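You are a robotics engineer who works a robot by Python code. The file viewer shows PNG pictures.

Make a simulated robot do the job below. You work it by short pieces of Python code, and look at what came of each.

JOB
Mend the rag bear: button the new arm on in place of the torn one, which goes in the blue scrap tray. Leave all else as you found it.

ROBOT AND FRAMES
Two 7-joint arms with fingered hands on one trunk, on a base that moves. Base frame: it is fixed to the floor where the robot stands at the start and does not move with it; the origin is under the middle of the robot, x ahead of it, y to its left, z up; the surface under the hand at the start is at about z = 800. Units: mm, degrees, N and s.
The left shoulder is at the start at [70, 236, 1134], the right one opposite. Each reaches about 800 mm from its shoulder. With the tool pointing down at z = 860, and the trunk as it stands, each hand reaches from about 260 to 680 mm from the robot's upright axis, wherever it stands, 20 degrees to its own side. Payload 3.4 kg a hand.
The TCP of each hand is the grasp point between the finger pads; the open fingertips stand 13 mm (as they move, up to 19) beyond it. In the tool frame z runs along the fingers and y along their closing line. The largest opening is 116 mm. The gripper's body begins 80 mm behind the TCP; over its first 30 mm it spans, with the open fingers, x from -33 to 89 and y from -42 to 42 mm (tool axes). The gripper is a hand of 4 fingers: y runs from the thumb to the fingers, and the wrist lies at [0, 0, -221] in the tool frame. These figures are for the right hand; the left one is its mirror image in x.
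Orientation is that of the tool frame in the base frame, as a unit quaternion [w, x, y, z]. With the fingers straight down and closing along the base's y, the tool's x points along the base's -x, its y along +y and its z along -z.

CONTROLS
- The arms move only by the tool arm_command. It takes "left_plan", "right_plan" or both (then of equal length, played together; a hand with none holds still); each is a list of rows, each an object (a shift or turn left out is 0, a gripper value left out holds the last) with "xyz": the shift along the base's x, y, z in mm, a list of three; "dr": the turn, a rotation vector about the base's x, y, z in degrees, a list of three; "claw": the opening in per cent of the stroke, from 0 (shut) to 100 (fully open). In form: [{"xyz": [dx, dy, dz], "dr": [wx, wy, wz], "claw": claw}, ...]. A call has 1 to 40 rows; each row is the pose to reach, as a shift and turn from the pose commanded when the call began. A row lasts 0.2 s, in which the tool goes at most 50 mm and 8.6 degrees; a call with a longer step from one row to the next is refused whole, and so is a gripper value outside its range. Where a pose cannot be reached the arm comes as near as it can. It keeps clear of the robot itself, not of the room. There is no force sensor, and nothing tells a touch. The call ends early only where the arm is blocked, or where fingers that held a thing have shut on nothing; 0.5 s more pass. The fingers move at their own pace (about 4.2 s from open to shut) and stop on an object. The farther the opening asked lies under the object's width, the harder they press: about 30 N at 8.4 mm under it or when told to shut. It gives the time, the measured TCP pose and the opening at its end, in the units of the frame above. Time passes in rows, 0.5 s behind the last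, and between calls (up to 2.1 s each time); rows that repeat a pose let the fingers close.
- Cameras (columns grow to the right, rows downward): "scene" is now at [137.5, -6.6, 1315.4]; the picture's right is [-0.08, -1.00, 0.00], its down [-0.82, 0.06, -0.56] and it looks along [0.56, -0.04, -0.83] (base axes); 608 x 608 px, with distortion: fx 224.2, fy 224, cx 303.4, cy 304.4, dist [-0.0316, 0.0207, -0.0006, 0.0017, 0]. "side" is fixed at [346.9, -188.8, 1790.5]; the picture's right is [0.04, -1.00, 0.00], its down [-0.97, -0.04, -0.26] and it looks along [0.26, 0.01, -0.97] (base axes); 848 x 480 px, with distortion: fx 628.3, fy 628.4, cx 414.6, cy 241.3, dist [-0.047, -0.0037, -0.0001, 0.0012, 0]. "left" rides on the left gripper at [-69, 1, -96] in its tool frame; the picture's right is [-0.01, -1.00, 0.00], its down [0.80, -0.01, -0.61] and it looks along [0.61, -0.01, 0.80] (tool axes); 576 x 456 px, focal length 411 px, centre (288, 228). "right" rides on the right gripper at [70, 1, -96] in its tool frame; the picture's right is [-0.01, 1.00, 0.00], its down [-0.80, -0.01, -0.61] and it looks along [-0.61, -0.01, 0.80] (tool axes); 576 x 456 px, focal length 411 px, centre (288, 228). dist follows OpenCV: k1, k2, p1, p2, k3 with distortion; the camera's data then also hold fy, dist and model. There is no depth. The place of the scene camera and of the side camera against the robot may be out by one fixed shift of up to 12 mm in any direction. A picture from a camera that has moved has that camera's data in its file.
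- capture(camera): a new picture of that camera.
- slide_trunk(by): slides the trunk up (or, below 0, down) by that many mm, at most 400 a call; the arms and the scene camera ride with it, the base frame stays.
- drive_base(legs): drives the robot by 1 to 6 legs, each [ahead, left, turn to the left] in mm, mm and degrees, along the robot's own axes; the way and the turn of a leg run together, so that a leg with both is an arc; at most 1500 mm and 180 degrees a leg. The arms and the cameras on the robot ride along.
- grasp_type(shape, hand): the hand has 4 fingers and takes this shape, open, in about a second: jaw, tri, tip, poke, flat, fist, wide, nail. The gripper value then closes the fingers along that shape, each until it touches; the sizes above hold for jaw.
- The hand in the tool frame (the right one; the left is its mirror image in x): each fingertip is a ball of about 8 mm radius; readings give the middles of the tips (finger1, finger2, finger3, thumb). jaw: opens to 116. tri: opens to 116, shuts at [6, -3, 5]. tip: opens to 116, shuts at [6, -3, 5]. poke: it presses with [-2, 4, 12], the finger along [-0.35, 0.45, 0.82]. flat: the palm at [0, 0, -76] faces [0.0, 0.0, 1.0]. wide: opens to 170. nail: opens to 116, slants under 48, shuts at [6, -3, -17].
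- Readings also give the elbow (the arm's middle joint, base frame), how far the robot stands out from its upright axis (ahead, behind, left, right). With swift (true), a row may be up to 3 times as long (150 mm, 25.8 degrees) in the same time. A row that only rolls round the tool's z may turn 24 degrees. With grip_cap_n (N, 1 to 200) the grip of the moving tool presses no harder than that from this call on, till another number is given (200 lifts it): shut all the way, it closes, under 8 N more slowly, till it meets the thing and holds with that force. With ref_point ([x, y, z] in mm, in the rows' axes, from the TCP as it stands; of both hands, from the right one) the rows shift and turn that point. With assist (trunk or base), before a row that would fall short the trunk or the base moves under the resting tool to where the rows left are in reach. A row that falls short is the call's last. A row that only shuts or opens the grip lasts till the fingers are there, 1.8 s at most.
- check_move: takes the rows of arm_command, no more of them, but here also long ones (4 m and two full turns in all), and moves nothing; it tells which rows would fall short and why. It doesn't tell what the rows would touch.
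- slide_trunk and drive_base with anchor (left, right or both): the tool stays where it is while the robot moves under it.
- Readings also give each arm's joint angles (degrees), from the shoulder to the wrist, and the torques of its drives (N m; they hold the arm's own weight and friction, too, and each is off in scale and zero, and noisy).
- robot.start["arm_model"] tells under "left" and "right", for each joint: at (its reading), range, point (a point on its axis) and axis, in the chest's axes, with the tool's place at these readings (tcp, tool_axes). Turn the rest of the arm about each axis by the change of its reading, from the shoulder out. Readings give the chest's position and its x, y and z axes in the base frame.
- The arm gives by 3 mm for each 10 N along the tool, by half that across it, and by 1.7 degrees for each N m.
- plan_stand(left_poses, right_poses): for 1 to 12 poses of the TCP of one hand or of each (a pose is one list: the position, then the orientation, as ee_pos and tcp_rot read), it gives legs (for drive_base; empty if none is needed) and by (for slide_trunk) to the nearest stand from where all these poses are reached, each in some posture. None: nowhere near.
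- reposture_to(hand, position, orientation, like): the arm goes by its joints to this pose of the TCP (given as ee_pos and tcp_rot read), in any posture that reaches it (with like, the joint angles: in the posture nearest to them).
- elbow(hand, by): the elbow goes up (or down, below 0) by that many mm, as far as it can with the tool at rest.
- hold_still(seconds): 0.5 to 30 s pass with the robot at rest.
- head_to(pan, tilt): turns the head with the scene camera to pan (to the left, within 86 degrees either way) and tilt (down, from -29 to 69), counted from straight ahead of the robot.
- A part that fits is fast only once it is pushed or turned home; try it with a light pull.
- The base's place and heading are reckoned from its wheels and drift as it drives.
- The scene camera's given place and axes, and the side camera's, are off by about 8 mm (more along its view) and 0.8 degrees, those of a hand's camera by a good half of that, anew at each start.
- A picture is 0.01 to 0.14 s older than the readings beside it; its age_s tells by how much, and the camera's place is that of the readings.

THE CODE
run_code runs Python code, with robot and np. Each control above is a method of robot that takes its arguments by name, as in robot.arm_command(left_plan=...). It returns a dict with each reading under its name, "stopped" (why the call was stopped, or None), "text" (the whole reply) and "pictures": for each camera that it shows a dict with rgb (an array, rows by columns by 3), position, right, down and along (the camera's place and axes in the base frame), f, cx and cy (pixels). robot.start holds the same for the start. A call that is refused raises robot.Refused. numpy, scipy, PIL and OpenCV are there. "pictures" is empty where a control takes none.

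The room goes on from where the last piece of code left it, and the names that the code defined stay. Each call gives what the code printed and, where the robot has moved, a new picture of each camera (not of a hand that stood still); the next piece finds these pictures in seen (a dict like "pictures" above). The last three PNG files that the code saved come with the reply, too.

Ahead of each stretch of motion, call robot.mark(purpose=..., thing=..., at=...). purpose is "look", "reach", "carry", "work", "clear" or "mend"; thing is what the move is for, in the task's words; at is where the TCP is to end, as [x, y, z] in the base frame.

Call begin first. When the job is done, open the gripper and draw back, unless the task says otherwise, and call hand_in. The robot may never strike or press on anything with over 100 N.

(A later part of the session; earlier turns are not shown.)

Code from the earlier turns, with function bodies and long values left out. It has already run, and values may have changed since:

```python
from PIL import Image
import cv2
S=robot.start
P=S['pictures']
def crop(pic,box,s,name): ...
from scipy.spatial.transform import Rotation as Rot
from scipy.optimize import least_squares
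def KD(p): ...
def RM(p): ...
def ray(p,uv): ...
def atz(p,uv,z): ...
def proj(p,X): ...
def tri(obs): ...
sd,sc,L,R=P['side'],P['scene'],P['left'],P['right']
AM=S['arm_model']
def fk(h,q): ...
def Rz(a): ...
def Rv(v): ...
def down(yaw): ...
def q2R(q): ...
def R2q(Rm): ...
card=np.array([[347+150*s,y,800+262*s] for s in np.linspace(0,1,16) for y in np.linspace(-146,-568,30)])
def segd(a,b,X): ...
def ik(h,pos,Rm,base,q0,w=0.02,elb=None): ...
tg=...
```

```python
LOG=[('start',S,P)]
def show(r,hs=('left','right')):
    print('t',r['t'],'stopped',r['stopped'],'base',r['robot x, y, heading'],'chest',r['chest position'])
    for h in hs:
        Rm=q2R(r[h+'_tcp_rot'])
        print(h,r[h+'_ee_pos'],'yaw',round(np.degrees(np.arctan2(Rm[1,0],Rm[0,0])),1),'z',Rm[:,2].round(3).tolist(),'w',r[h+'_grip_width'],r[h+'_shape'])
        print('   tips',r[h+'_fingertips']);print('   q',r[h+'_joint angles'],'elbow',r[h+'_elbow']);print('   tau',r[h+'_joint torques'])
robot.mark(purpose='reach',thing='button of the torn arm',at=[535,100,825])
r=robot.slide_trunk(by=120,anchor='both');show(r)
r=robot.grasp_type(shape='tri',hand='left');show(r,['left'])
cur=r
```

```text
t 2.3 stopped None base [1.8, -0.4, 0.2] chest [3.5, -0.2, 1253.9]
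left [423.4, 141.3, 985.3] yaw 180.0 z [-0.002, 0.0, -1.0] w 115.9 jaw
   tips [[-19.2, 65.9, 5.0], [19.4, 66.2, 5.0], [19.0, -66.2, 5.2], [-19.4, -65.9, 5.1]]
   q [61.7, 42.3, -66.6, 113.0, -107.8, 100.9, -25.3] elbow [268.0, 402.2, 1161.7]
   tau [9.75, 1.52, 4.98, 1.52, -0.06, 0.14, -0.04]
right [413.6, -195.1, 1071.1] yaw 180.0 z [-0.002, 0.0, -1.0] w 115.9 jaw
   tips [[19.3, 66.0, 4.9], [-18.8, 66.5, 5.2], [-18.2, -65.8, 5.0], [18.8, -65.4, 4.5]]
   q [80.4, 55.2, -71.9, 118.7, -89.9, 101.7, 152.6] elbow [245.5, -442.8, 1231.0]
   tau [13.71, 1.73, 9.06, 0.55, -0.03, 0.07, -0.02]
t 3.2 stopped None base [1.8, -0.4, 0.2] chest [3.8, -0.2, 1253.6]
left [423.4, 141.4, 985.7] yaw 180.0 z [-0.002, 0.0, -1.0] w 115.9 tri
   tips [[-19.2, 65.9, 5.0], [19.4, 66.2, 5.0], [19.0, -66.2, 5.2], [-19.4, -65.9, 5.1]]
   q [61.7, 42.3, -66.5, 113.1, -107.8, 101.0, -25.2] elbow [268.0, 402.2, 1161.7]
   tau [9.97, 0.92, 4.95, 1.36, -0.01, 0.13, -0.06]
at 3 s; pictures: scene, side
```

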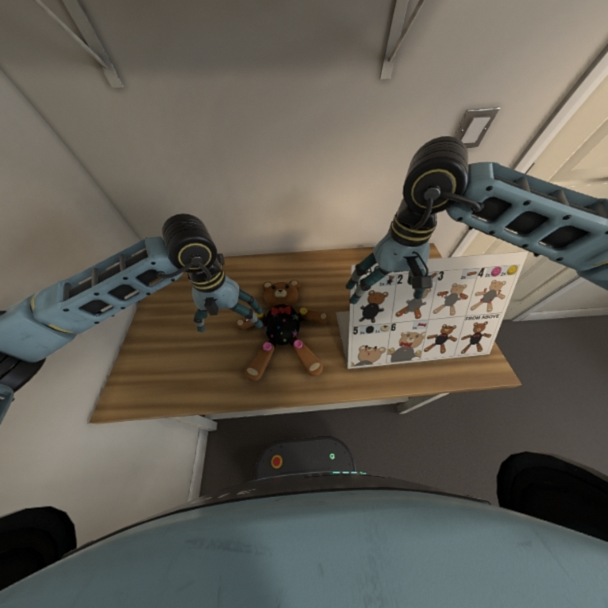

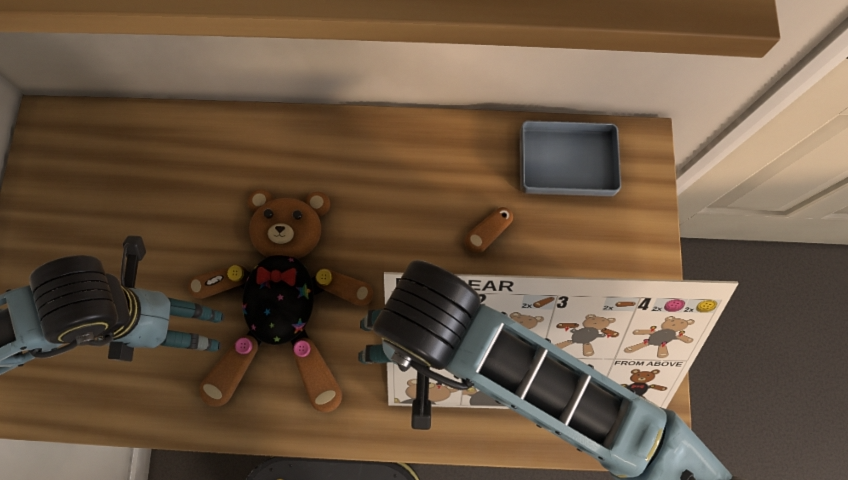

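```python
from scipy.spatial.transform import Slerp
from scipy.interpolate import PchipInterpolator
def pose(h,r=None):
    r=r or cur; return np.array(r[h+'_ee_pos'],float),q2R(r[h+'_tcp_rot'])
def dense(h,wps,v=40,w=7.5):
    p0,R0=pose(h);ps=[p0]+[np.array(a[0],float) for a in wps];Rs=[R0]
    for a in wps: Rs.append(Rs[-1] if a[1] is None else a[1])
    T=[0]
    for i in range(1,len(ps)):
        T.append(T[-1]+max(np.linalg.norm(ps[i]-ps[i-1])/v,np.degrees(Rot.from_matrix(Rs[i]@Rs[i-1].T).magnitude())/w,1e-3))
    return T,PchipInterpolator(T,np.array(ps)),Slerp(T,Rot.from_matrix(Rs)),p0,R0
def rows(h,wps,claw=None,n=None,v=40,w=7.5):
    T,fp,fr,p0,R0=dense(h,wps,v,w)
    n=n or max(2,int(np.ceil(T[-1]))+1)
    st=np.ones(n)
    if n>2: st[0]=st[-1]=0.5
    ts=np.minimum(np.cumsum(st)/st.sum()*T[-1],T[-1]);out=[]
    for t in ts:
        d={'xyz':(fp(t)-p0).tolist(),'dr':Rot.from_matrix(fr(t).as_matrix()@R0.T).as_rotvec(degrees=True).tolist()}
        if claw is not None:d['claw']=claw
        out.append(d)
    return out
def cmd(**k):
    global cur
    cur=robot.arm_command(**k)
    if cur['stopped']: print('STOPPED',cur['stopped'])
    return cur
def go(left=None,right=None,lc=None,rc=None,v=40,w=7.5,**k):
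    n=max([len(rows(h,x,v=v,w=w)) for h,x in (('left',left),('right',right)) if x])
    if left:k['left_plan']=rows('left',left,lc,n,v,w)
    if right:k['right_plan']=rows('right',right,rc,n,v,w)
    return cmd(**k)
SN={}
def snap(name,cam):
    r=robot.capture(camera=cam);p=r['pictures'][cam];p['r']=r if 'left_ee_pos' in r else cur;SN[name]=p;return p
go(left=[([533,104,935],down(-90))],lc=45);show(cur,['left'])
p=snap('L1','left');print({a:b for a,b in p.items() if a not in('rgb','r')})
crop(p,(0,0,576,456),2,'a.png')
```

```text
t 6.9 stopped None base [1.8, -0.4, 0.2] chest [4.4, -0.5, 1252.3]
left [532.8, 104.5, 934.4] yaw -90.2 z [0.0, 0.003, -1.0] w 51.6 tri
   tips [[-19.1, 33.4, 3.8], [18.2, 33.6, 5.7], [18.9, -33.0, 3.6], [-19.3, -33.9, 4.6]]
   q [60.7, 21.2, -63.4, 77.2, -120.4, 97.1, 47.4] elbow [306.3, 309.5, 1135.9]
   tau [12.27, 0.26, 4.5, 2.43, 0.03, 0.23, -0.02]
{'position': array([ 534. ,  173.9, 1031.3]), 'right': array([1.  , 0.01, 0.  ]), 'down': array([ 0. , -0.8,  0.6]), 'along': array([ 0. , -0.6, -0.8]), 'f': 411.0, 'cx': 288.0, 'cy': 228.0, 'age_s': 0.045}
at 7 s; pictures: scene, left, side, a.png
```

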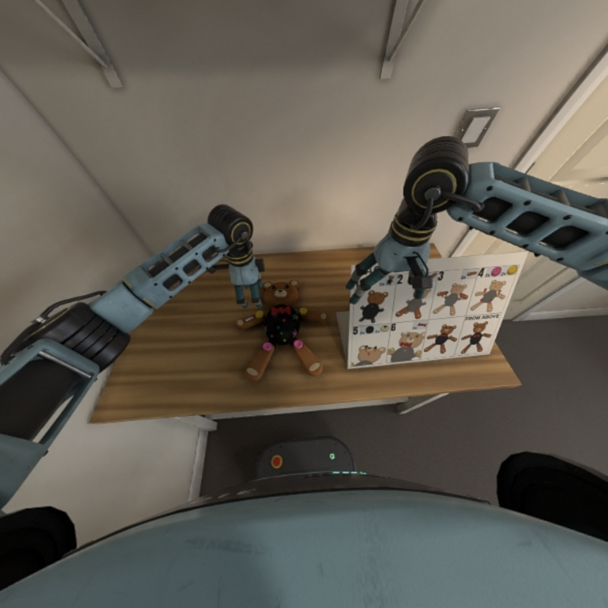

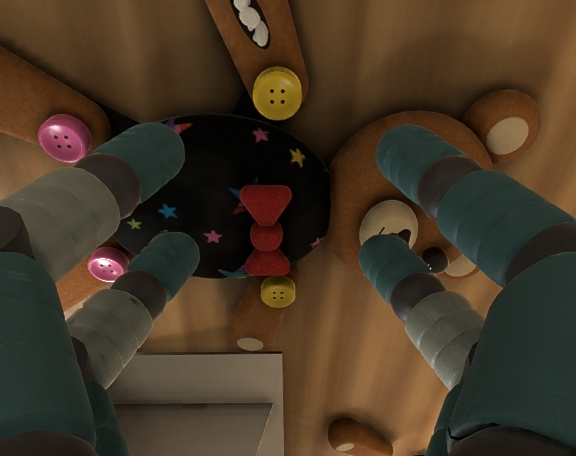

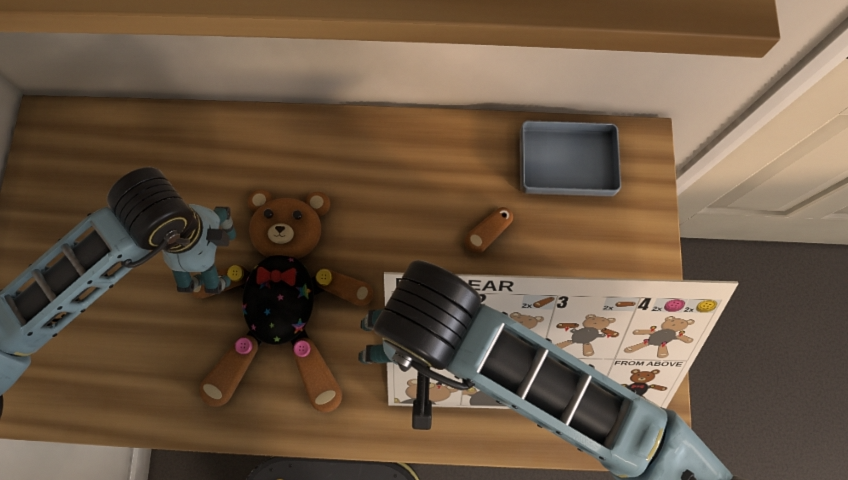

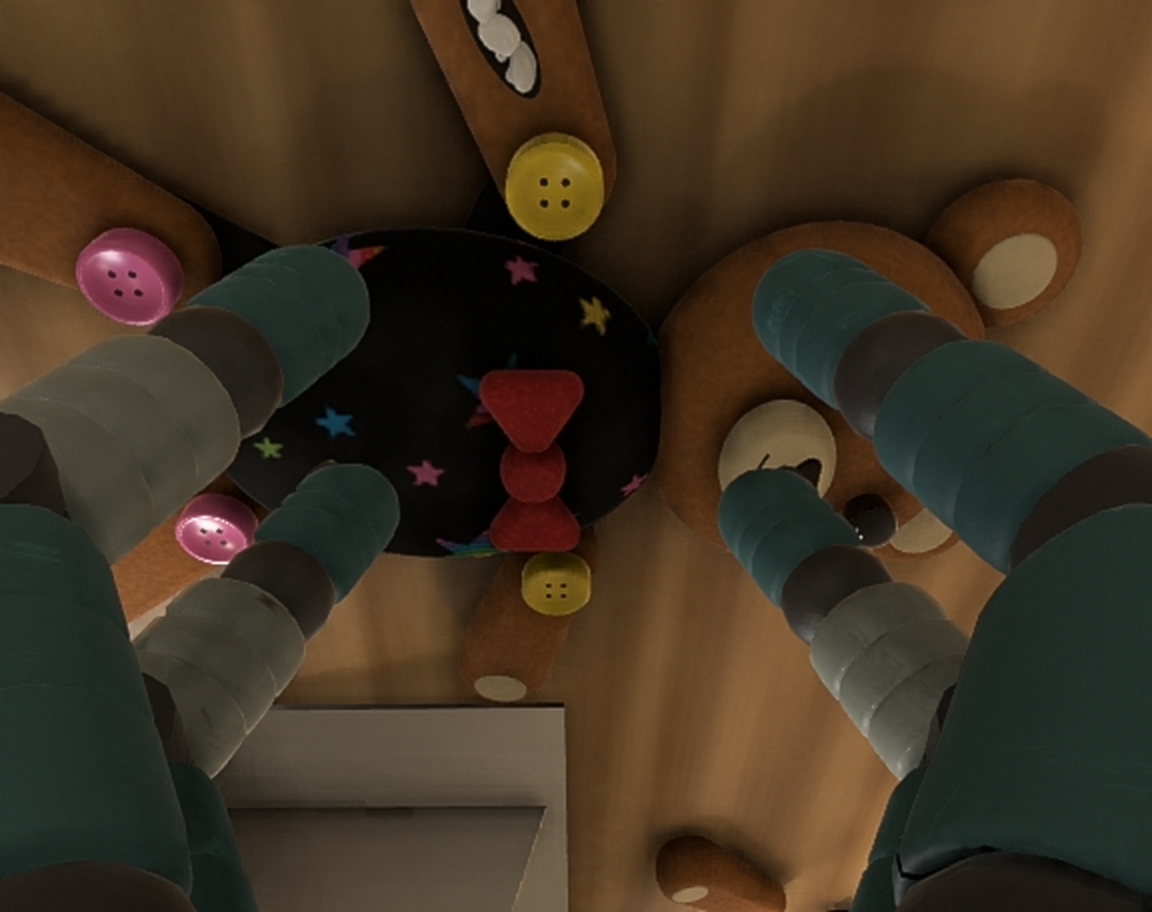

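```python
from scipy import ndimage as ni
SN['L0']=dict(L,r=S);SN['R0']=dict(R,r=S)
def holes(p,uv,rad):
    g=p['rgb'][:,:,0].astype(float);u,v=int(round(uv[0])),int(round(uv[1]));m=int(rad)+8
    gp=np.pad(g,m,mode='edge');w=np.log(gp[v:v+2*m+1,u:u+2*m+1]+5);s=max(0.9,rad/9)
    d=ni.gaussian_filter(w,2*s)-ni.gaussian_filter(w,s)
    yy,xx=np.mgrid[-m:m+1,-m:m+1];mx=(d==ni.maximum_filter(d,3))&(np.hypot(xx,yy)<=rad)
    idx=sorted(zip(*np.nonzero(mx)),key=lambda a:-d[a])[:4];o=[]
    for i,j in idx:
        o.append([u-m+j+0.5*(d[i,j-1]-d[i,j+1])/(d[i,j-1]-2*d[i,j]+d[i,j+1]),v-m+i+0.5*(d[i-1,j]-d[i+1,j])/(d[i-1,j]-2*d[i,j]+d[i+1,j])])
    return np.array(o)
OBS={}
def addb(s,n,uv,rad):
    h=holes(SN[s],uv,rad);OBS[(s,n)]=h.mean(0);print(s,n,h.mean(0),(h-h.mean(0)).round(1).tolist())
addb('L0','pL',(389,70.5),10);addb('L0','pR',(539.5,72.5),10);addb('R0','pR',(529,37),7);addb('R0','yR',(459,169),6)
addb('L1','yL',(277,96),11);addb('L1','yR',(278,295),6);addb('L1','pL',(62,141),10);addb('L1','pR',(106,266),7)
print(tri([(SN[s],OBS[s,'pL']) for s in ('L0','L1')]))
print(tri([(SN[s],OBS[s,'pR']) for s in ('L0','L1','R0')]))
print(tri([(SN[s],OBS[s,'yR']) for s in ('L1','R0')]))
print(atz(SN['L1'],OBS['L1','yL'],827))
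def drawtips(p,h,name,box=(0,0,576,456),s=2):
    r=p['r'];t,Rm=pose(h,r);im=cv2.resize(p['rgb'],None,fx=s,fy=s,interpolation=cv2.INTER_CUBIC)
    im=(255*(im/255.)**0.7).astype(np.uint8)
    for tp in r[h+'_fingertips']:
        c=t+Rm@np.array(tp);d=c-p['position'];d/=np.linalg.norm(d);a=np.cross(d,[1,0.1,0]);a/=np.linalg.norm(a);b=np.cross(d,a)
        for u in proj(p,[c+8*(a*np.cos(x)+b*np.sin(x)) for x in np.linspace(0,6.28,50)]): cv2.circle(im,tuple(int(round((k+.5)*s-.5)) for k in u),1,(255,255,0),-1)
    Image.fromarray(im).crop([k*s for k in box]).save(name)
print(SN['L1']['r']['left_fingertips'])
drawtips(SN['L1'],'left','a.png',(60,50,500,330),3)
drawtips(SN['L0'],'left','b.png')
drawtips(SN['R0'],'right','c.png')
```

```text
L0 pL [388.74  70.52] [[5.1, -4.5], [-3.7, -4.5], [-5.0, 4.4], [3.6, 4.6]]
L0 pR [539.46  72.56] [[-2.7, -4.5], [6.1, -4.5], [-6.0, 4.6], [2.6, 4.5]]
R0 pR [528.78  37.12] [[-4.7, 3.9], [2.2, 3.8], [4.7, -3.9], [-2.2, -3.8]]
R0 yR [458.76 168.76] [[2.2, 2.5], [3.6, -2.5], [-3.6, 2.6], [-2.2, -2.5]]
L1 yL [276.92  96.03] [[5.4, -5.2], [5.3, 5.4], [-5.3, 5.3], [-5.4, -5.4]]
L1 yR [277.57 294.97] [[3.7, -2.6], [-3.7, 2.6], [-3.7, -2.6], [3.7, 2.6]]
L1 pL [ 62.16 141.44] [[3.5, -4.5], [6.5, 4.6], [-3.4, 4.6], [-6.7, -4.7]]
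L1 pR [104.62 265.67] [[-3.4, -0.7], [4.6, -0.5], [-1.3, 5.2], [0.1, -4.0]]
(array([425.82,  86.39, 847.37]), [0.7, 0.7])
(array([418.11,  -9.06, 830.36]), [2.6, 3.2, 0.9])
(array([529.38, -35.99, 831.76]), [1.5, 1.5])
[529.   102.53 827.  ]
[[-19.1, 33.4, 3.8], [18.2, 33.6, 5.7], [18.9, -33.0, 3.6], [-19.3, -33.9, 4.6]]
at 7 s; pictures: a.png, b.png, c.png
```

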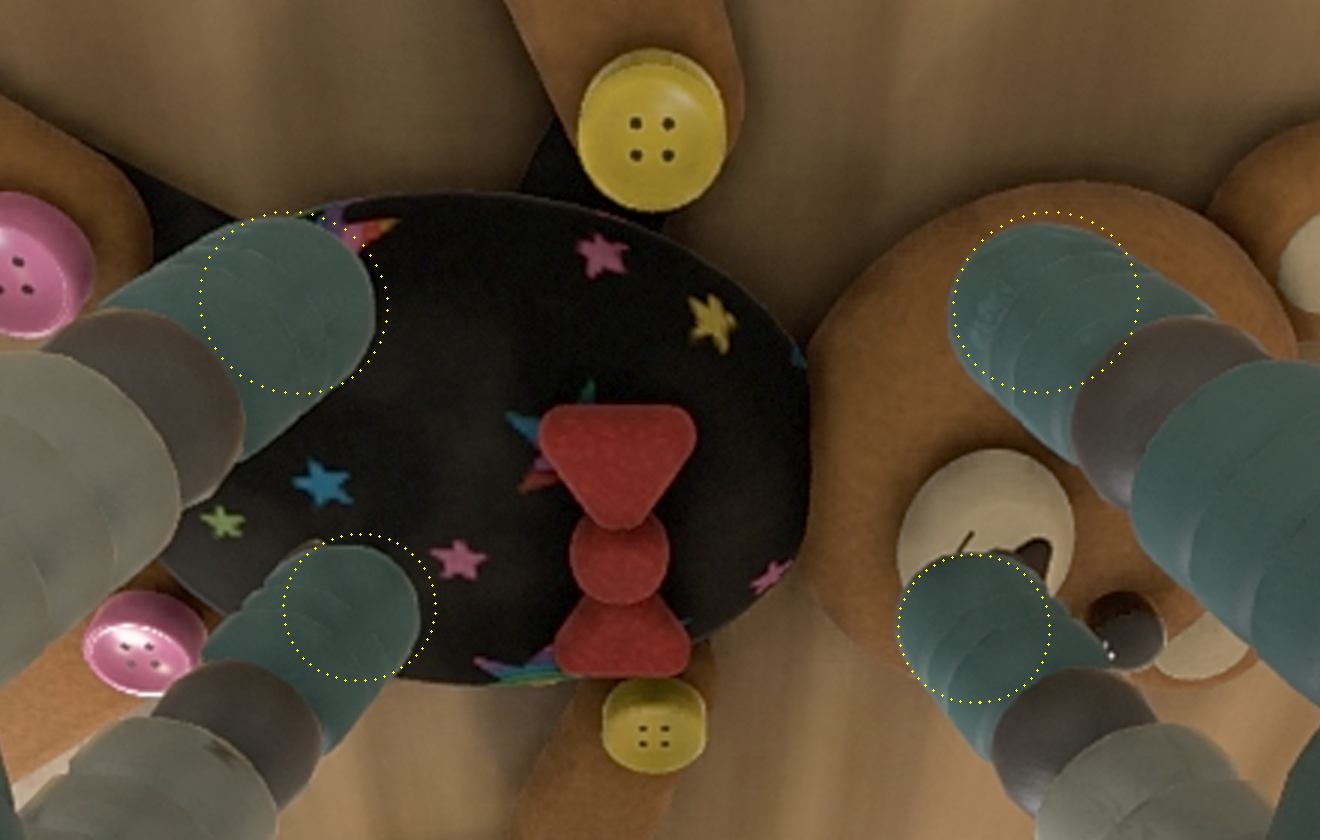

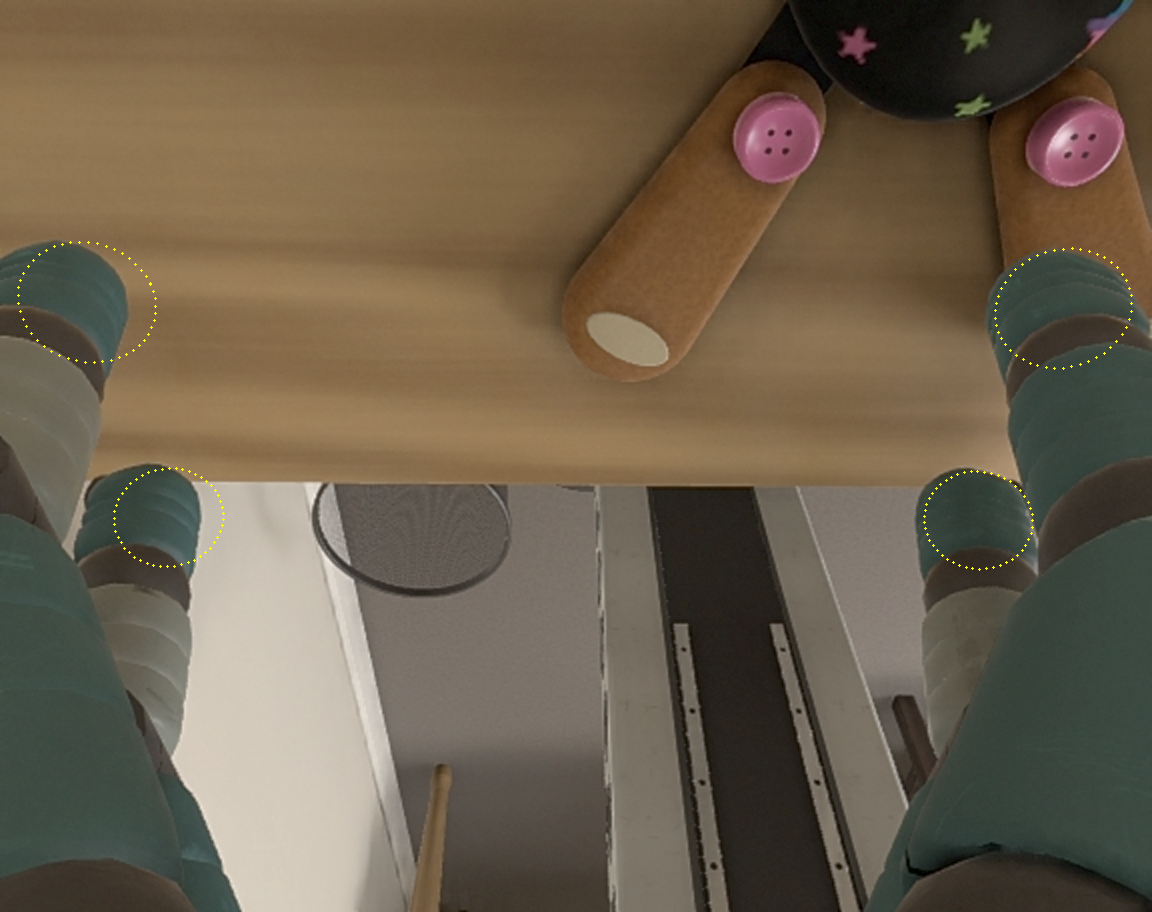

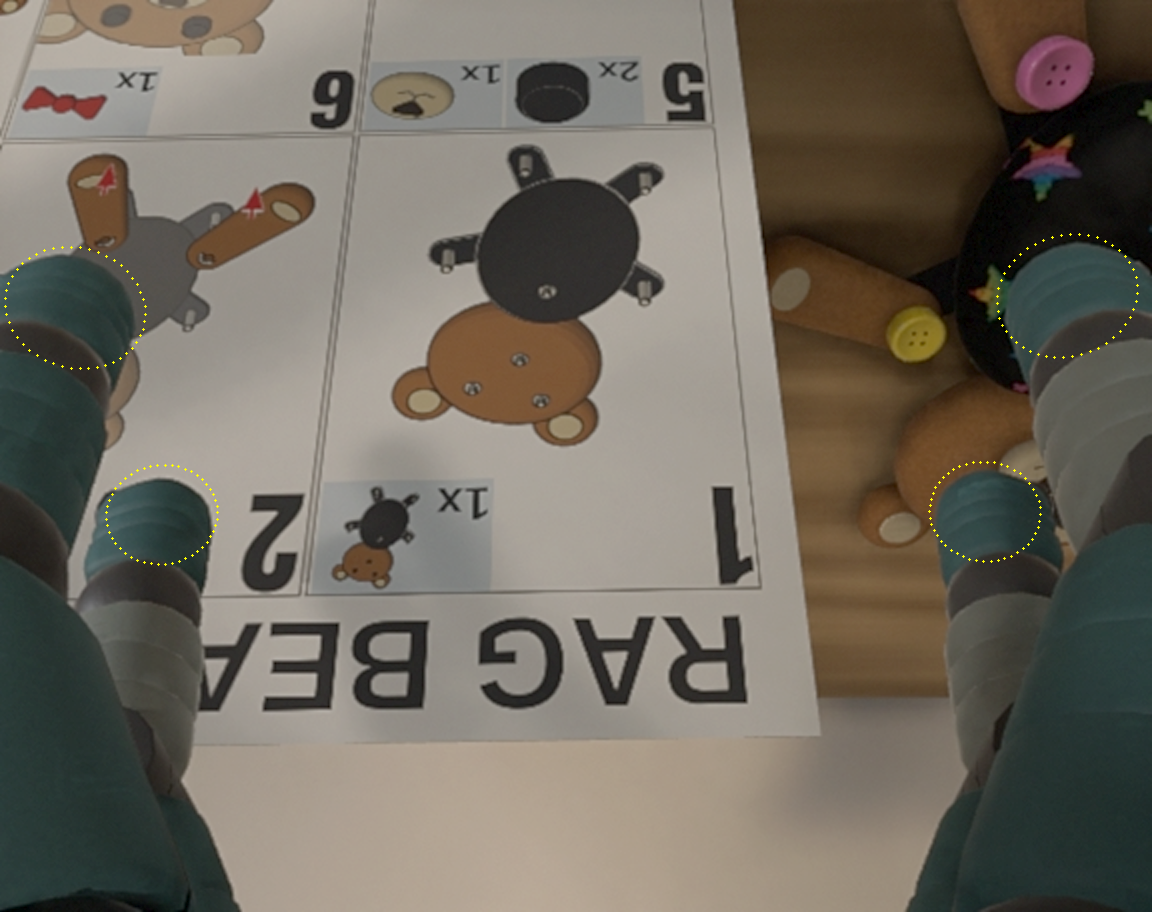

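```python
SN['D0']=dict(sd,r=S);SN['C0']=dict(sc,r=S)
def blob(p,uv,rad):
    im=cv2.GaussianBlur(p['rgb'].astype(np.float32),(0,0),0.5);u,v=int(round(uv[0])),int(round(uv[1]));m=int(rad)
    w=np.pad(im,((m,m),(m,m),(0,0)),mode='edge')[v:v+2*m+1,u:u+2*m+1];s=4
    w=cv2.resize(w,None,fx=s,fy=s,interpolation=cv2.INTER_CUBIC);c=m*s+s//2
    fg=w[c-3:c+3,c-3:c+3].reshape(-1,3).mean(0);bg=np.median(np.vstack([w[0],w[-1],w[:,0],w[:,-1]]),0)
    d=np.linalg.norm(w-fg,axis=2)<0.5*np.linalg.norm(fg-bg)
    lab,_=ni.label(d);mk=ni.binary_fill_holes(lab==lab[c,c]);yy,xx=np.nonzero(mk)
    return np.array([u-m+(xx.mean()+.5)/s-.5,v-m+(yy.mean()+.5)/s-.5]),mk.sum()/s/s
def addf(s,n,uv,rad):
    c,a=blob(SN[s],uv,rad);ok=np.linalg.norm(c-uv)<3
    OBS[(s,n)]=c if ok else np.array(uv,float)
    if not ok:print('?',s,n,uv,c,a)
for n,uv,rd in [('sA',(521,269),14),('sY',(595,315),14),('sB',(335,421),14),('g1',(268,448),11),('sP',(426,473),13),('sC',(635,485),9),('earL',(1015,270),28),('pawR',(500,687),17),('pawN',(690,894),12)]: addf('L1',n,np.array(uv)/2-.5,rd)
for n,uv,rd in [('sB',(389,568),6),('g1',(407,621),5),('sP',(441,509),6),('sC',(484,358),4),('sD',(334,630),4),('g2',(427,677),4),('earL',(356,118),9),('earR',(586,128),9),('pawR',(769,492),9),('pawL',(104,462),9),('footL',(170,885),13),('footR',(621,909),13)]: addf('D0',n,np.array(uv)/4+169.5,rd)
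addf('D0','pawN',(475.6,240),9)
for n,uv in [('yL',(260.5,411)),('yR',(615,427)),('pL',(293.5,702)),('pR',(527,714))]: OBS['D0',n]=np.array(uv)/4+169.5
for n,uv,rd in [('sD',(428,22),14),('g1',(488,18),14),('g2',(486,53),12),('footL',(314,169),26)]: addf('L0',n,uv,rd)
for n,uv,rd in [('pawR',(395,144),14),('earR',(450,263),14)]: addf('R0',n,uv,rd)
for n,uv,rd in [('sB',(443,447),4),('g1',(463,487),4),('sP',(482,401),4),('sD',(394,505),3),('g2',(485,535),4),('earL',(372,180),6),('earR',(553,168),6),('pawR',(757,378),5),('pawL',(176,421),5),('footL',(252,750),9),('footR',(697,715),9)]: addf('C0',n,np.array(uv)/6+[199.5,229.5],rd)
OBS['L1','pR']=np.array([60+139/3-.5,50+655.5/3-.5])
def camfix(p,x):
    M=RM(p);q=dict(p);q['position']=np.array(p['position'])+M.T@x[:3]
    U,_,Vt=np.linalg.svd(M);M2=Rv(x[3:6])@U@Vt;q['right'],q['down'],q['along']=M2;return q
def BA(keys=None,verbose=True,extra=None):
    ks=[k for k in OBS if keys is None or k[0] in keys]
    names=sorted({n for s,n in ks if sum(k[1]==n for k in ks)>1});ks=[k for k in ks if k[1] in names]
    ss=sorted({s for s,n in ks});hs=[s for s in ss if s[0] in 'LR']
    X0=np.array([tri([(SN[s],OBS[s,m]) for s,m in ks if m==n])[0] for n in names])
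    def un(x): return dict(zip('LRDC',x[:24].reshape(4,6))),dict(zip(hs,x[24:24+6*len(hs)].reshape(-1,6))),dict(zip(names,x[24+6*len(hs):].reshape(-1,3)))
    def f(x,pr=False):
        c,e,X=un(x);o=[]
        for s in ss:
            q=camfix(SN[s],c[s[0]]+e.get(s,0));ns=[n for a,n in ks if a==s]
            d=np.atleast_2d(proj(q,[X[n] for n in ns]))-np.array([OBS[s,n] for n in ns]);o+=list(d.ravel()/0.35)
            if pr:print(s,{n:round(float(np.linalg.norm(a)),1) for n,a in zip(ns,d)})
        for k in c:o+=list(c[k]/([2.5]*3+[.3]*3 if k in 'LR' else [8]*3+[.5]*3))
        for k in e:o+=list(e[k]/([.3]*3+[.08]*3))
        if extra:o+=extra(c,e,X)
        return np.array(o)
    s=least_squares(f,np.r_[np.zeros(24+6*len(hs)),X0.ravel()],loss='soft_l1',f_scale=2)
    c,e,X=un(s.x);sc_,_,sX=un(np.sqrt(np.diag(np.linalg.inv(s.jac.T@s.jac))))
    if verbose:
        f(s.x,True)
        for k in c:print(k,c[k],'+-',sc_[k])
        for n in X:print(n,X[n],'+-',sX[n])
    return c,e,X
CC,EE,XX=BA()
```

```text
C0 {'sB': 0.1, 'g1': 0.0, 'sP': 0.1, 'sD': 0.2, 'g2': 0.1, 'earL': 0.1, 'earR': 0.0, 'pawR': 0.3, 'pawL': 0.1, 'footL': 0.1, 'footR': 0.1}
D0 {'sB': 0.2, 'g1': 0.1, 'sP': 0.1, 'sC': 0.1, 'sD': 0.0, 'g2': 0.0, 'earL': 0.0, 'earR': 0.0, 'pawR': 0.1, 'pawL': 0.0, 'footL': 0.1, 'footR': 0.1, 'pawN': 0.0, 'yL': 0.1, 'yR': 0.0, 'pL': 0.3, 'pR': 0.1}
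L0 {'pL': 0.1, 'pR': 0.2, 'sD': 0.0, 'g1': 0.1, 'g2': 0.0, 'footL': 0.0}
L1 {'yL': 0.0, 'yR': 0.0, 'pL': 0.0, 'pR': 0.2, 'sB': 0.1, 'g1': 0.2, 'sP': 0.0, 'sC': 0.0, 'earL': 0.0, 'pawR': 0.1, 'pawN': 0.0}
R0 {'pR': 0.0, 'yR': 0.0, 'pawR': 0.1, 'earR': 0.0}
L [ 2.21  0.46 -0.21  0.3  -0.33 -0.06] +- [0.96 1.54 1.6  0.24 0.2  0.2 ]
R [ 0.17  0.39  1.6   0.06  0.07 -0.06] +- [2.09 1.83 1.87 0.24 0.24 0.24]
D [ 0.05  1.81 -5.41  0.2   0.07 -0.02] +- [5.3  4.83 4.75 0.28 0.31 0.21]
C [ 2.52 -5.61  2.73 -0.14 -0.02 -0.68] +- [3.57 3.48 3.05 0.3  0.33 0.3 ]
earL [657.65  80.15 825.22] +- [1.47 0.96 2.96]
earR [657.04 -15.49 824.84] +- [1.84 1.39 3.42]
footL [349.31 118.79 826.36] +- [1.05 0.87 2.84]
footR [348.75 -53.21 829.01] +- [1.3  1.61 3.7 ]
g1 [451.4   33.8  844.98] +- [0.73 1.01 2.64]
g2 [431.65  26.06 837.57] +- [0.8  1.07 2.73]
pL [420.06  78.14 832.5 ] +- [0.76 0.83 2.72]
pR [419.67 -11.88 832.6 ] +- [0.92 1.24 2.68]
pawL [510.39 164.59 826.16] +- [1.09 1.21 3.84]
pawN [ 601.81 -275.26  826.34] +- [1.96 2.84 3.29]
pawR [509.52 -98.82 827.04] +- [1.13 1.65 2.8 ]
sB [471.77  42.77 845.06] +- [0.73 0.98 2.65]
sC [555.98  15.07 837.84] +- [0.94 1.15 2.74]
sD [447.92  62.99 839.8 ] +- [0.69 0.88 2.74]
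sP [494.87  24.83 844.92] +- [0.77 1.07 2.66]
yL [532.65 102.9  832.52] +- [0.68 0.74 2.87]
yR [532.04 -37.26 832.34] +- [1.   1.35 2.74]
at 7 s; pictures: none, as the robot has not moved
```

```python
def fixed(p,k): return camfix(p,CC[k])
def tool_pt(p,h,uv,x):
    t,Rm=pose(h,p['r']);o,d=ray(fixed(p,h[0].upper()),uv);o=Rm.T@(o-t);d=Rm.T@d;return o+d*(x-o[0])/d[0]
for uv,x in [((108,187),-19),((-12,248),-19),((140,292),19),((448,187),-19),((416,298),19)]: print(tool_pt(SN['L1'],'left',uv,x))
def tilt(yaw,az,t):  # wrist leans toward azimuth az
    a=np.radians(az);return Rv(t*np.array([-np.sin(a),np.cos(a),0]))@down(yaw)
Rb=tilt(-35,235,32);print(Rb)
wp=[([412,-90,1050],tilt(235,235,8)),([435,-25,975],tilt(285,235,22)),([464,24,895],Rb)]
pl=rows('right',wp);print(len(pl))
print(robot.check_move(right_plan=pl)['text'])
q=np.array(cur['right_joint angles']);p0,R0=pose('right')
for d in pl[::2]+pl[-1:]:
    Rm=Rv(d['dr'])@R0;pp=p0+d['xyz']
    q,e,W,cl=ik('right',pp,Rm,(1.8,0,0,119),q)
    hp=np.array([pp+Rm@np.array(a) for a in [(33,74,13),(-33,74,13),(33,-74,13),(-33,-74,13),(95,0,-96)]])
    print(q.round(0),round(e,1),W[3].round(0),round(cl),round(np.linalg.norm(hp[:,None]-card,axis=2).min()))
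```

```text
[-19.    37.07 -16.32]
[-19.    52.05 -38.06]
[ 19.    38.55 -13.01]
[-19.   -41.66 -15.36]
[ 19.   -41.9  -15.01]
[[ 0.82 -0.49  0.3 ]
 [-0.57 -0.69  0.43]
 [ 0.   -0.53 -0.85]]
21
every row is in reach
right fingertips at the last pose, as now bent (base frame): [[448.0, -29.0, 857.0], [417.0, -8.0, 857.0], [481.0, 84.0, 927.0], [512.0, 62.0, 927.0]]
[ 81.  54. -73. 119. -90. 101. 150.] 0.0 [ 253. -442. 1233.] 245 39
[ 81.  50. -73. 119. -92.  99. 140.] 0.0 [ 267. -428. 1230.] 244 23
[ 80.  46. -74. 119. -94.  97. 129.] 0.0 [ 279. -415. 1226.] 240 10
[ 79.  43. -75. 119. -96.  94. 116.] 0.0 [ 288. -403. 1221.] 233 21
[ 79.  41. -77. 119. -99.  90. 104.] 0.0 [ 293. -395. 1216.] 226 14
[  77.   40.  -79.  120. -104.   84.   92.] 0.0 [ 294. -391. 1208.] 212 42
[  75.   39.  -83.  119. -110.   77.   78.] 0.0 [ 294. -387. 1197.] 191 78
[  73.   38.  -86.  116. -114.   70.   64.] 0.0 [ 294. -383. 1187.] 167 38
[  71.   36.  -90.  113. -120.   63.   52.] 0.0 [ 297. -373. 1178.] 149 28
[  70.   33.  -94.  109. -125.   55.   39.] 0.0 [ 301. -362. 1168.] 131 61
[  69.   31.  -97.  104. -128.   48.   29.] 0.0 [ 303. -352. 1161.] 116 93
[  69.   31.  -97.  104. -128.   48.   29.] 0.0 [ 303. -352. 1161.] 116 93
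at 7 s; pictures: scene, side
```

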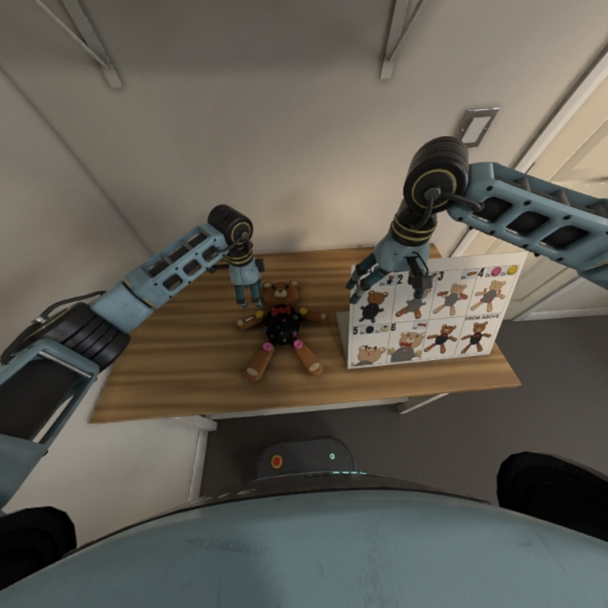

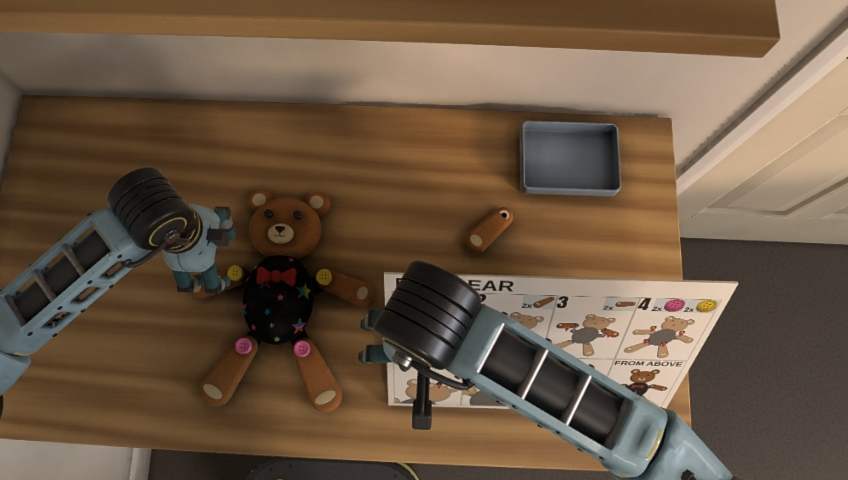

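```python
def clr(h,pl,base,g=74):
    q=np.array(cur[h+'_joint angles']);p0,R0=pose(h);o=[]
    for d in pl:
        Rm=Rv(d['dr'])@R0;pp=p0+d['xyz'];q,e,W,cl=ik(h,pp,Rm,base,q);sx=1 if h=='right' else -1
        hp=np.array([pp+Rm@np.array(a) for a in [(x,y,z) for x in(33,-33) for y in (g,-g) for z in (13,-50)]+[(95*sx,0,-96),(80*sx,0,-130)]])
        o.append((round(e,1),round(cl),round(np.linalg.norm(hp[:,None]-card,axis=2).min())))
    return np.array(o).T
wp=[([378,-90,1075],tilt(205,235,5)),([405,-10,1000],tilt(270,235,18)),([455,14,900],Rb)]
pl=rows('right',wp);c=clr('right',pl,(1.8,0,0,119));print(c)
if c[2].min()>35:
    robot.mark(purpose='reach',thing='rag bear (to steady it) and button of the torn arm',at=[473,33,857])
    go(right=wp,rc=0,left=[([532.6,100,875],down(-93))],lc=30);show(cur)
    drawtips(snap('L2','left'),'left','a.png');drawtips(snap('R2','right'),'right','b.png')
```

```text
[[  0.   0.   0.   0.   0.   0.   0.   0.   0.   0.   0.   0.   0.   0.   0.   0.   0.   0.   0.   0.   0.]
 [249. 253. 250. 246. 244. 240. 235. 230. 225. 219. 214. 208. 199. 193. 185. 176. 166. 155. 143. 129. 122.]
 [ 46.  51.  53.  50.  51.  61.  65.  59.  60.  67.  79.  84.  93.  80.  65.  52.  45.  47.  54.  57.  59.]]
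t 12.4 stopped None base [1.8, -0.4, 0.2] chest [4.8, 0.5, 1254.1]
left [533.0, 100.5, 877.3] yaw -92.7 z [0.001, -0.004, -1.0] w 35.0 tri
   tips [[-19.5, 25.0, 3.5], [19.3, 24.8, 4.7], [18.6, -25.2, 4.0], [-18.7, -25.1, 5.8]]
   q [56.8, 19.4, -66.6, 71.4, -122.9, 89.2, 42.9] elbow [299.0, 299.6, 1120.5]
   tau [12.42, -0.06, 3.88, 2.44, -0.04, 0.15, -0.04]
right [454.3, 16.1, 901.8] yaw -34.9 z [0.304, 0.435, -0.848] w 0.1 jaw
   tips [[19.3, 7.6, 5.6], [-19.3, 6.2, 3.4], [-19.2, -7.0, 3.5], [19.1, -5.0, 4.9]]
   q [71.0, 33.0, -99.4, 107.7, -128.6, 48.0, 31.6] elbow [301.4, -360.4, 1170.2]
   tau [15.08, 0.71, 9.27, 1.86, -0.39, -0.23, -0.01]
at 12 s; pictures: scene, right, left, side, a.png, b.png
```

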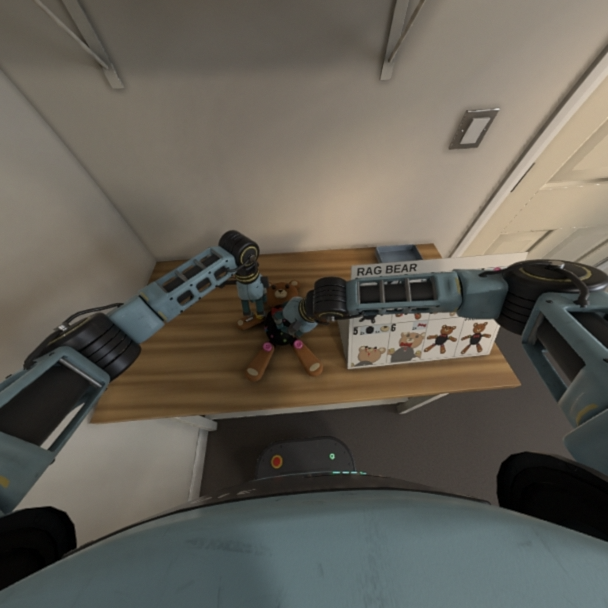

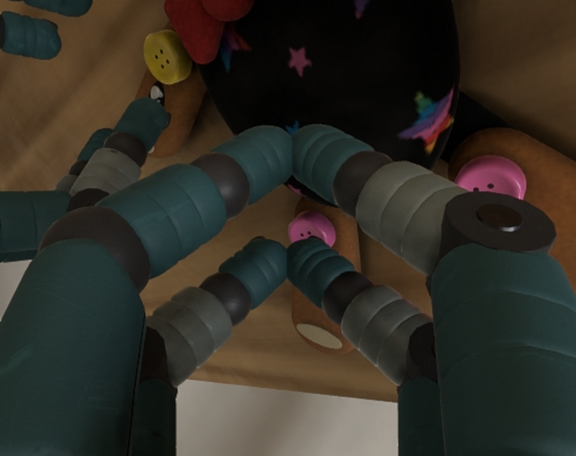

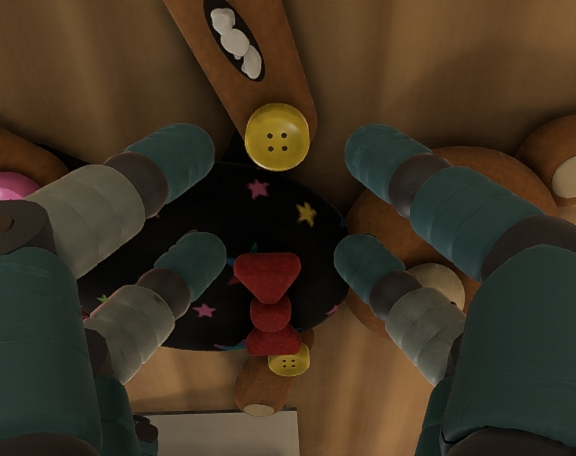

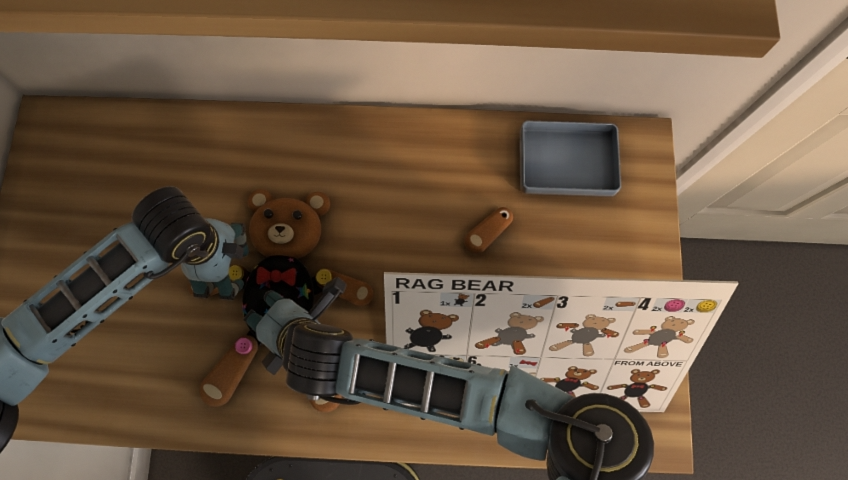

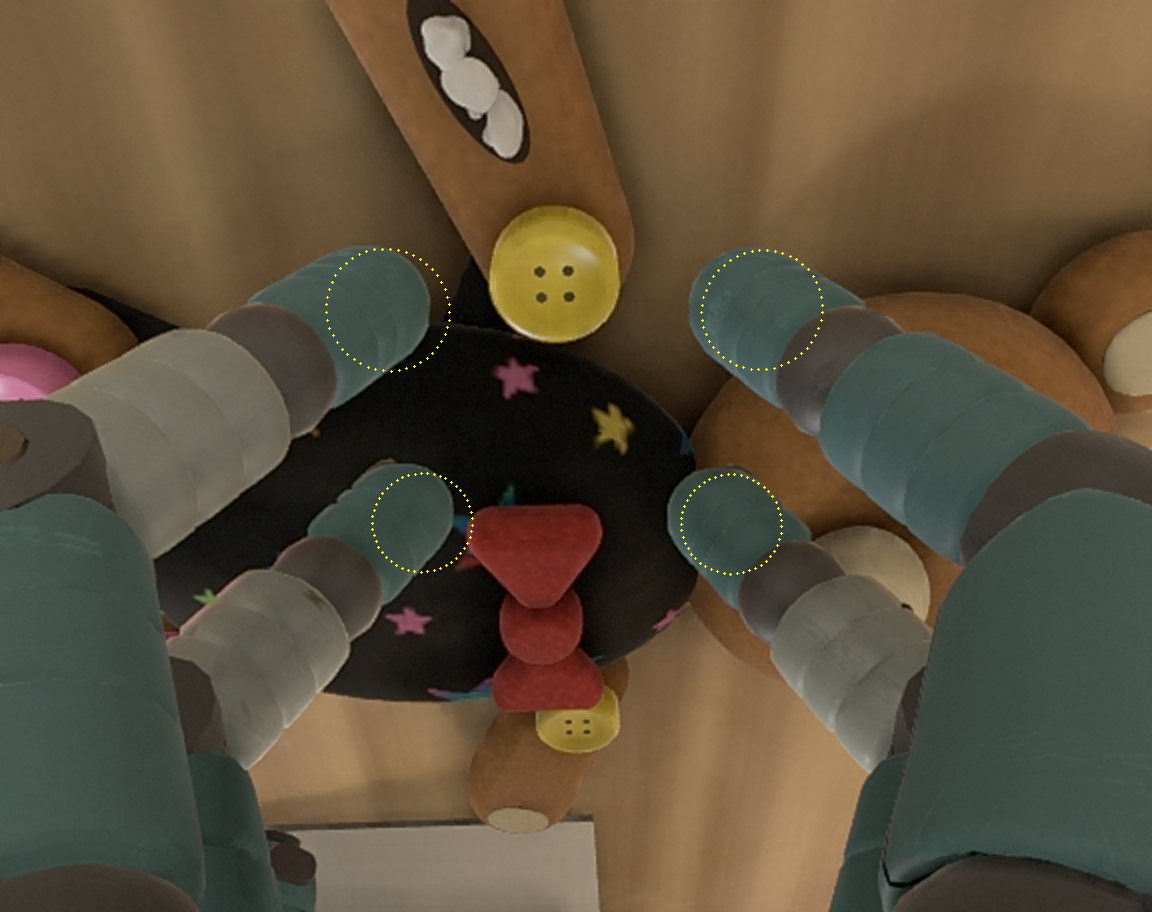

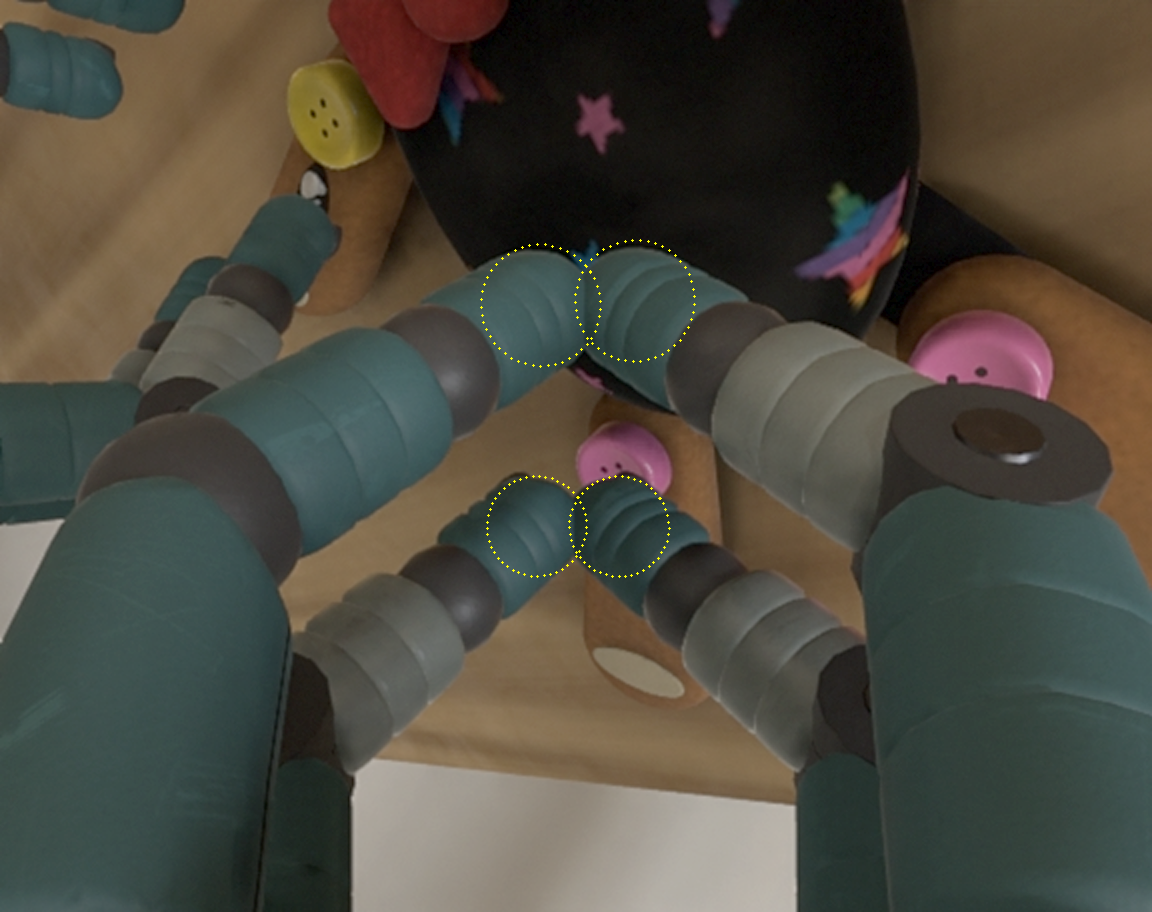

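```python
addb('L2','yL',(277,142),14);addb('L2','yR',(289,363),7);addb('R2','yL',(162,59),10)
for n,uv,rd in [('sA',(516,378),17),('sY',(612,428),17),('sP',(409,622),15),('pawR',(518,820),20)]: addf('L2',n,np.array(uv)/2-.5,rd)
for n,uv,rd in [('sP',(598,121),19),('footL',(639,672),28)]: addf('R2',n,np.array(uv)/2-.5,rd)
CC,EE,XX=BA()
def fx(s): return camfix(SN[s],CC[s[0]]+EE.get(s,0))
def circ(c,r,n=60): return np.array([np.array(c)+[r*np.cos(a),r*np.sin(a),0] for a in np.linspace(0,2*np.pi,n,endpoint=False)])
def view(p,c,half,s,curves=(),gam=0.7):
    u,v=int(round(c[0])),int(round(c[1]));m=half+200
    im=np.pad(p['rgb'],((m,m),(m,m),(0,0)))[v+m-half:v+m+half,u+m-half:u+m+half]
    im=cv2.resize(im,None,fx=s,fy=s,interpolation=cv2.INTER_CUBIC);im=(255*(im/255.)**gam).astype(np.uint8)
    cols=[(255,0,0),(0,255,255),(255,255,255),(0,255,0),(255,0,255)]
    for i,cv in enumerate(curves):
        for a in np.atleast_2d(proj(p,cv)): cv2.circle(im,(int(round((a[0]-u+half+.5)*s-.5)),int(round((a[1]-v+half+.5)*s-.5))),1,cols[i%5],-1)
    return im
B=XX['yL'].copy()
cs=[circ([B[0],B[1],B[2]+2],12),circ([B[0],B[1],B[2]-7],12)]
Image.fromarray(np.vstack([np.hstack([view(fx(s),OBS[s,'yL'],45,6,c_) for s in('L2','R2')]) for c_ in (cs,())])).save('a.png')
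```

```text
L2 yL [276.83 141.69] [[6.7, -6.7], [7.3, 6.3], [-7.4, -6.2], [-6.6, 6.7]]
L2 yR [288.42 363.02] [[-4.3, 2.8], [-4.6, -2.5], [4.3, -2.8], [4.6, 2.5]]
R2 yL [161.52  58.71] [[-0.5, -7.6], [5.6, 2.4], [-5.6, -2.2], [0.5, 7.4]]
? L2 pawR [258.5 409.5] [258.05 418.66] 949.375
C0 {'sB': 0.1, 'g1': 0.0, 'sP': 0.1, 'sD': 0.2, 'g2': 0.1, 'earL': 0.1, 'earR': 0.0, 'pawR': 0.3, 'pawL': 0.1, 'footL': 0.1, 'footR': 0.1}
D0 {'sB': 0.2, 'g1': 0.1, 'sP': 0.1, 'sC': 0.1, 'sD': 0.1, 'g2': 0.1, 'earL': 0.0, 'earR': 0.1, 'pawR': 0.1, 'pawL': 0.0, 'footL': 0.1, 'footR': 0.1, 'pawN': 0.0, 'yL': 0.1, 'yR': 0.1, 'pL': 0.3, 'pR': 0.0}
L0 {'pL': 0.2, 'pR': 0.2, 'sD': 0.0, 'g1': 0.1, 'g2': 0.0, 'footL': 0.2}
L1 {'yL': 0.0, 'yR': 0.1, 'pL': 0.1, 'pR': 0.3, 'sA': 0.1, 'sY': 0.0, 'sB': 0.1, 'g1': 0.1, 'sP': 0.1, 'sC': 0.1, 'earL': 0.0, 'pawR': 0.1, 'pawN': 0.0}
L2 {'yL': 0.0, 'yR': 0.0, 'sA': 0.1, 'sY': 0.0, 'sP': 0.1, 'pawR': 0.2}
R0 {'pR': 0.1, 'yR': 0.1, 'pawR': 0.0, 'earR': 0.1}
R2 {'yL': 0.0, 'sP': 0.0, 'footL': 0.1}
L [ 1.98  0.79 -0.36  0.36 -0.25 -0.14] +- [0.81 1.37 1.32 0.21 0.17 0.14]
R [ 0.18 -1.16  2.51  0.02 -0.06 -0.29] +- [1.22 1.22 1.43 0.19 0.2  0.19]
D [ 0.14  1.96 -3.38  0.28  0.12 -0.18] +- [5.03 4.79 3.47 0.27 0.29 0.16]
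C [ 2.08 -5.96  3.38 -0.08 -0.02 -0.87] +- [3.37 3.18 2.73 0.3  0.32 0.27]
earL [656.42  79.88 826.15] +- [0.88 0.7  1.81]
earR [655.51 -15.35 825.5 ] +- [1.22 0.85 2.21]
footL [349.19 119.23 828.03] +- [0.65 0.55 1.61]
footR [348.13 -52.25 829.95] +- [0.79 0.87 3.  ]
g1 [450.73  34.22 845.91] +- [0.44 0.55 1.57]
g2 [431.02  26.53 838.56] +- [0.48 0.57 1.64]
pL [419.55  78.5  833.43] +- [0.5  0.5  1.63]
pR [418.96 -11.36 833.52] +- [0.48 0.62 1.55]
pawL [509.81 164.41 827.46] +- [1.02 1.17 3.03]
pawN [ 599.75 -274.26  827.35] +- [1.16 1.37 2.12]
pawR [508.17 -98.16 827.84] +- [0.63 0.67 1.61]
sA [522.96  81.96 832.24] +- [0.46 1.04 2.26]
sB [471.07  43.09 845.97] +- [0.47 0.57 1.58]
sC [554.94  15.25 838.73] +- [0.55 0.7  1.65]
sD [447.32  63.36 840.76] +- [0.44 0.5  1.68]
sP [494.02  25.07 845.79] +- [0.45 0.55 1.51]
sY [542.33  70.73 834.64] +- [0.47 1.09 2.16]
yL [531.93 102.92 833.56] +- [0.44 0.48 1.48]
yR [530.86 -36.9  833.24] +- [0.56 0.64 1.56]
at 12 s; pictures: a.png
```

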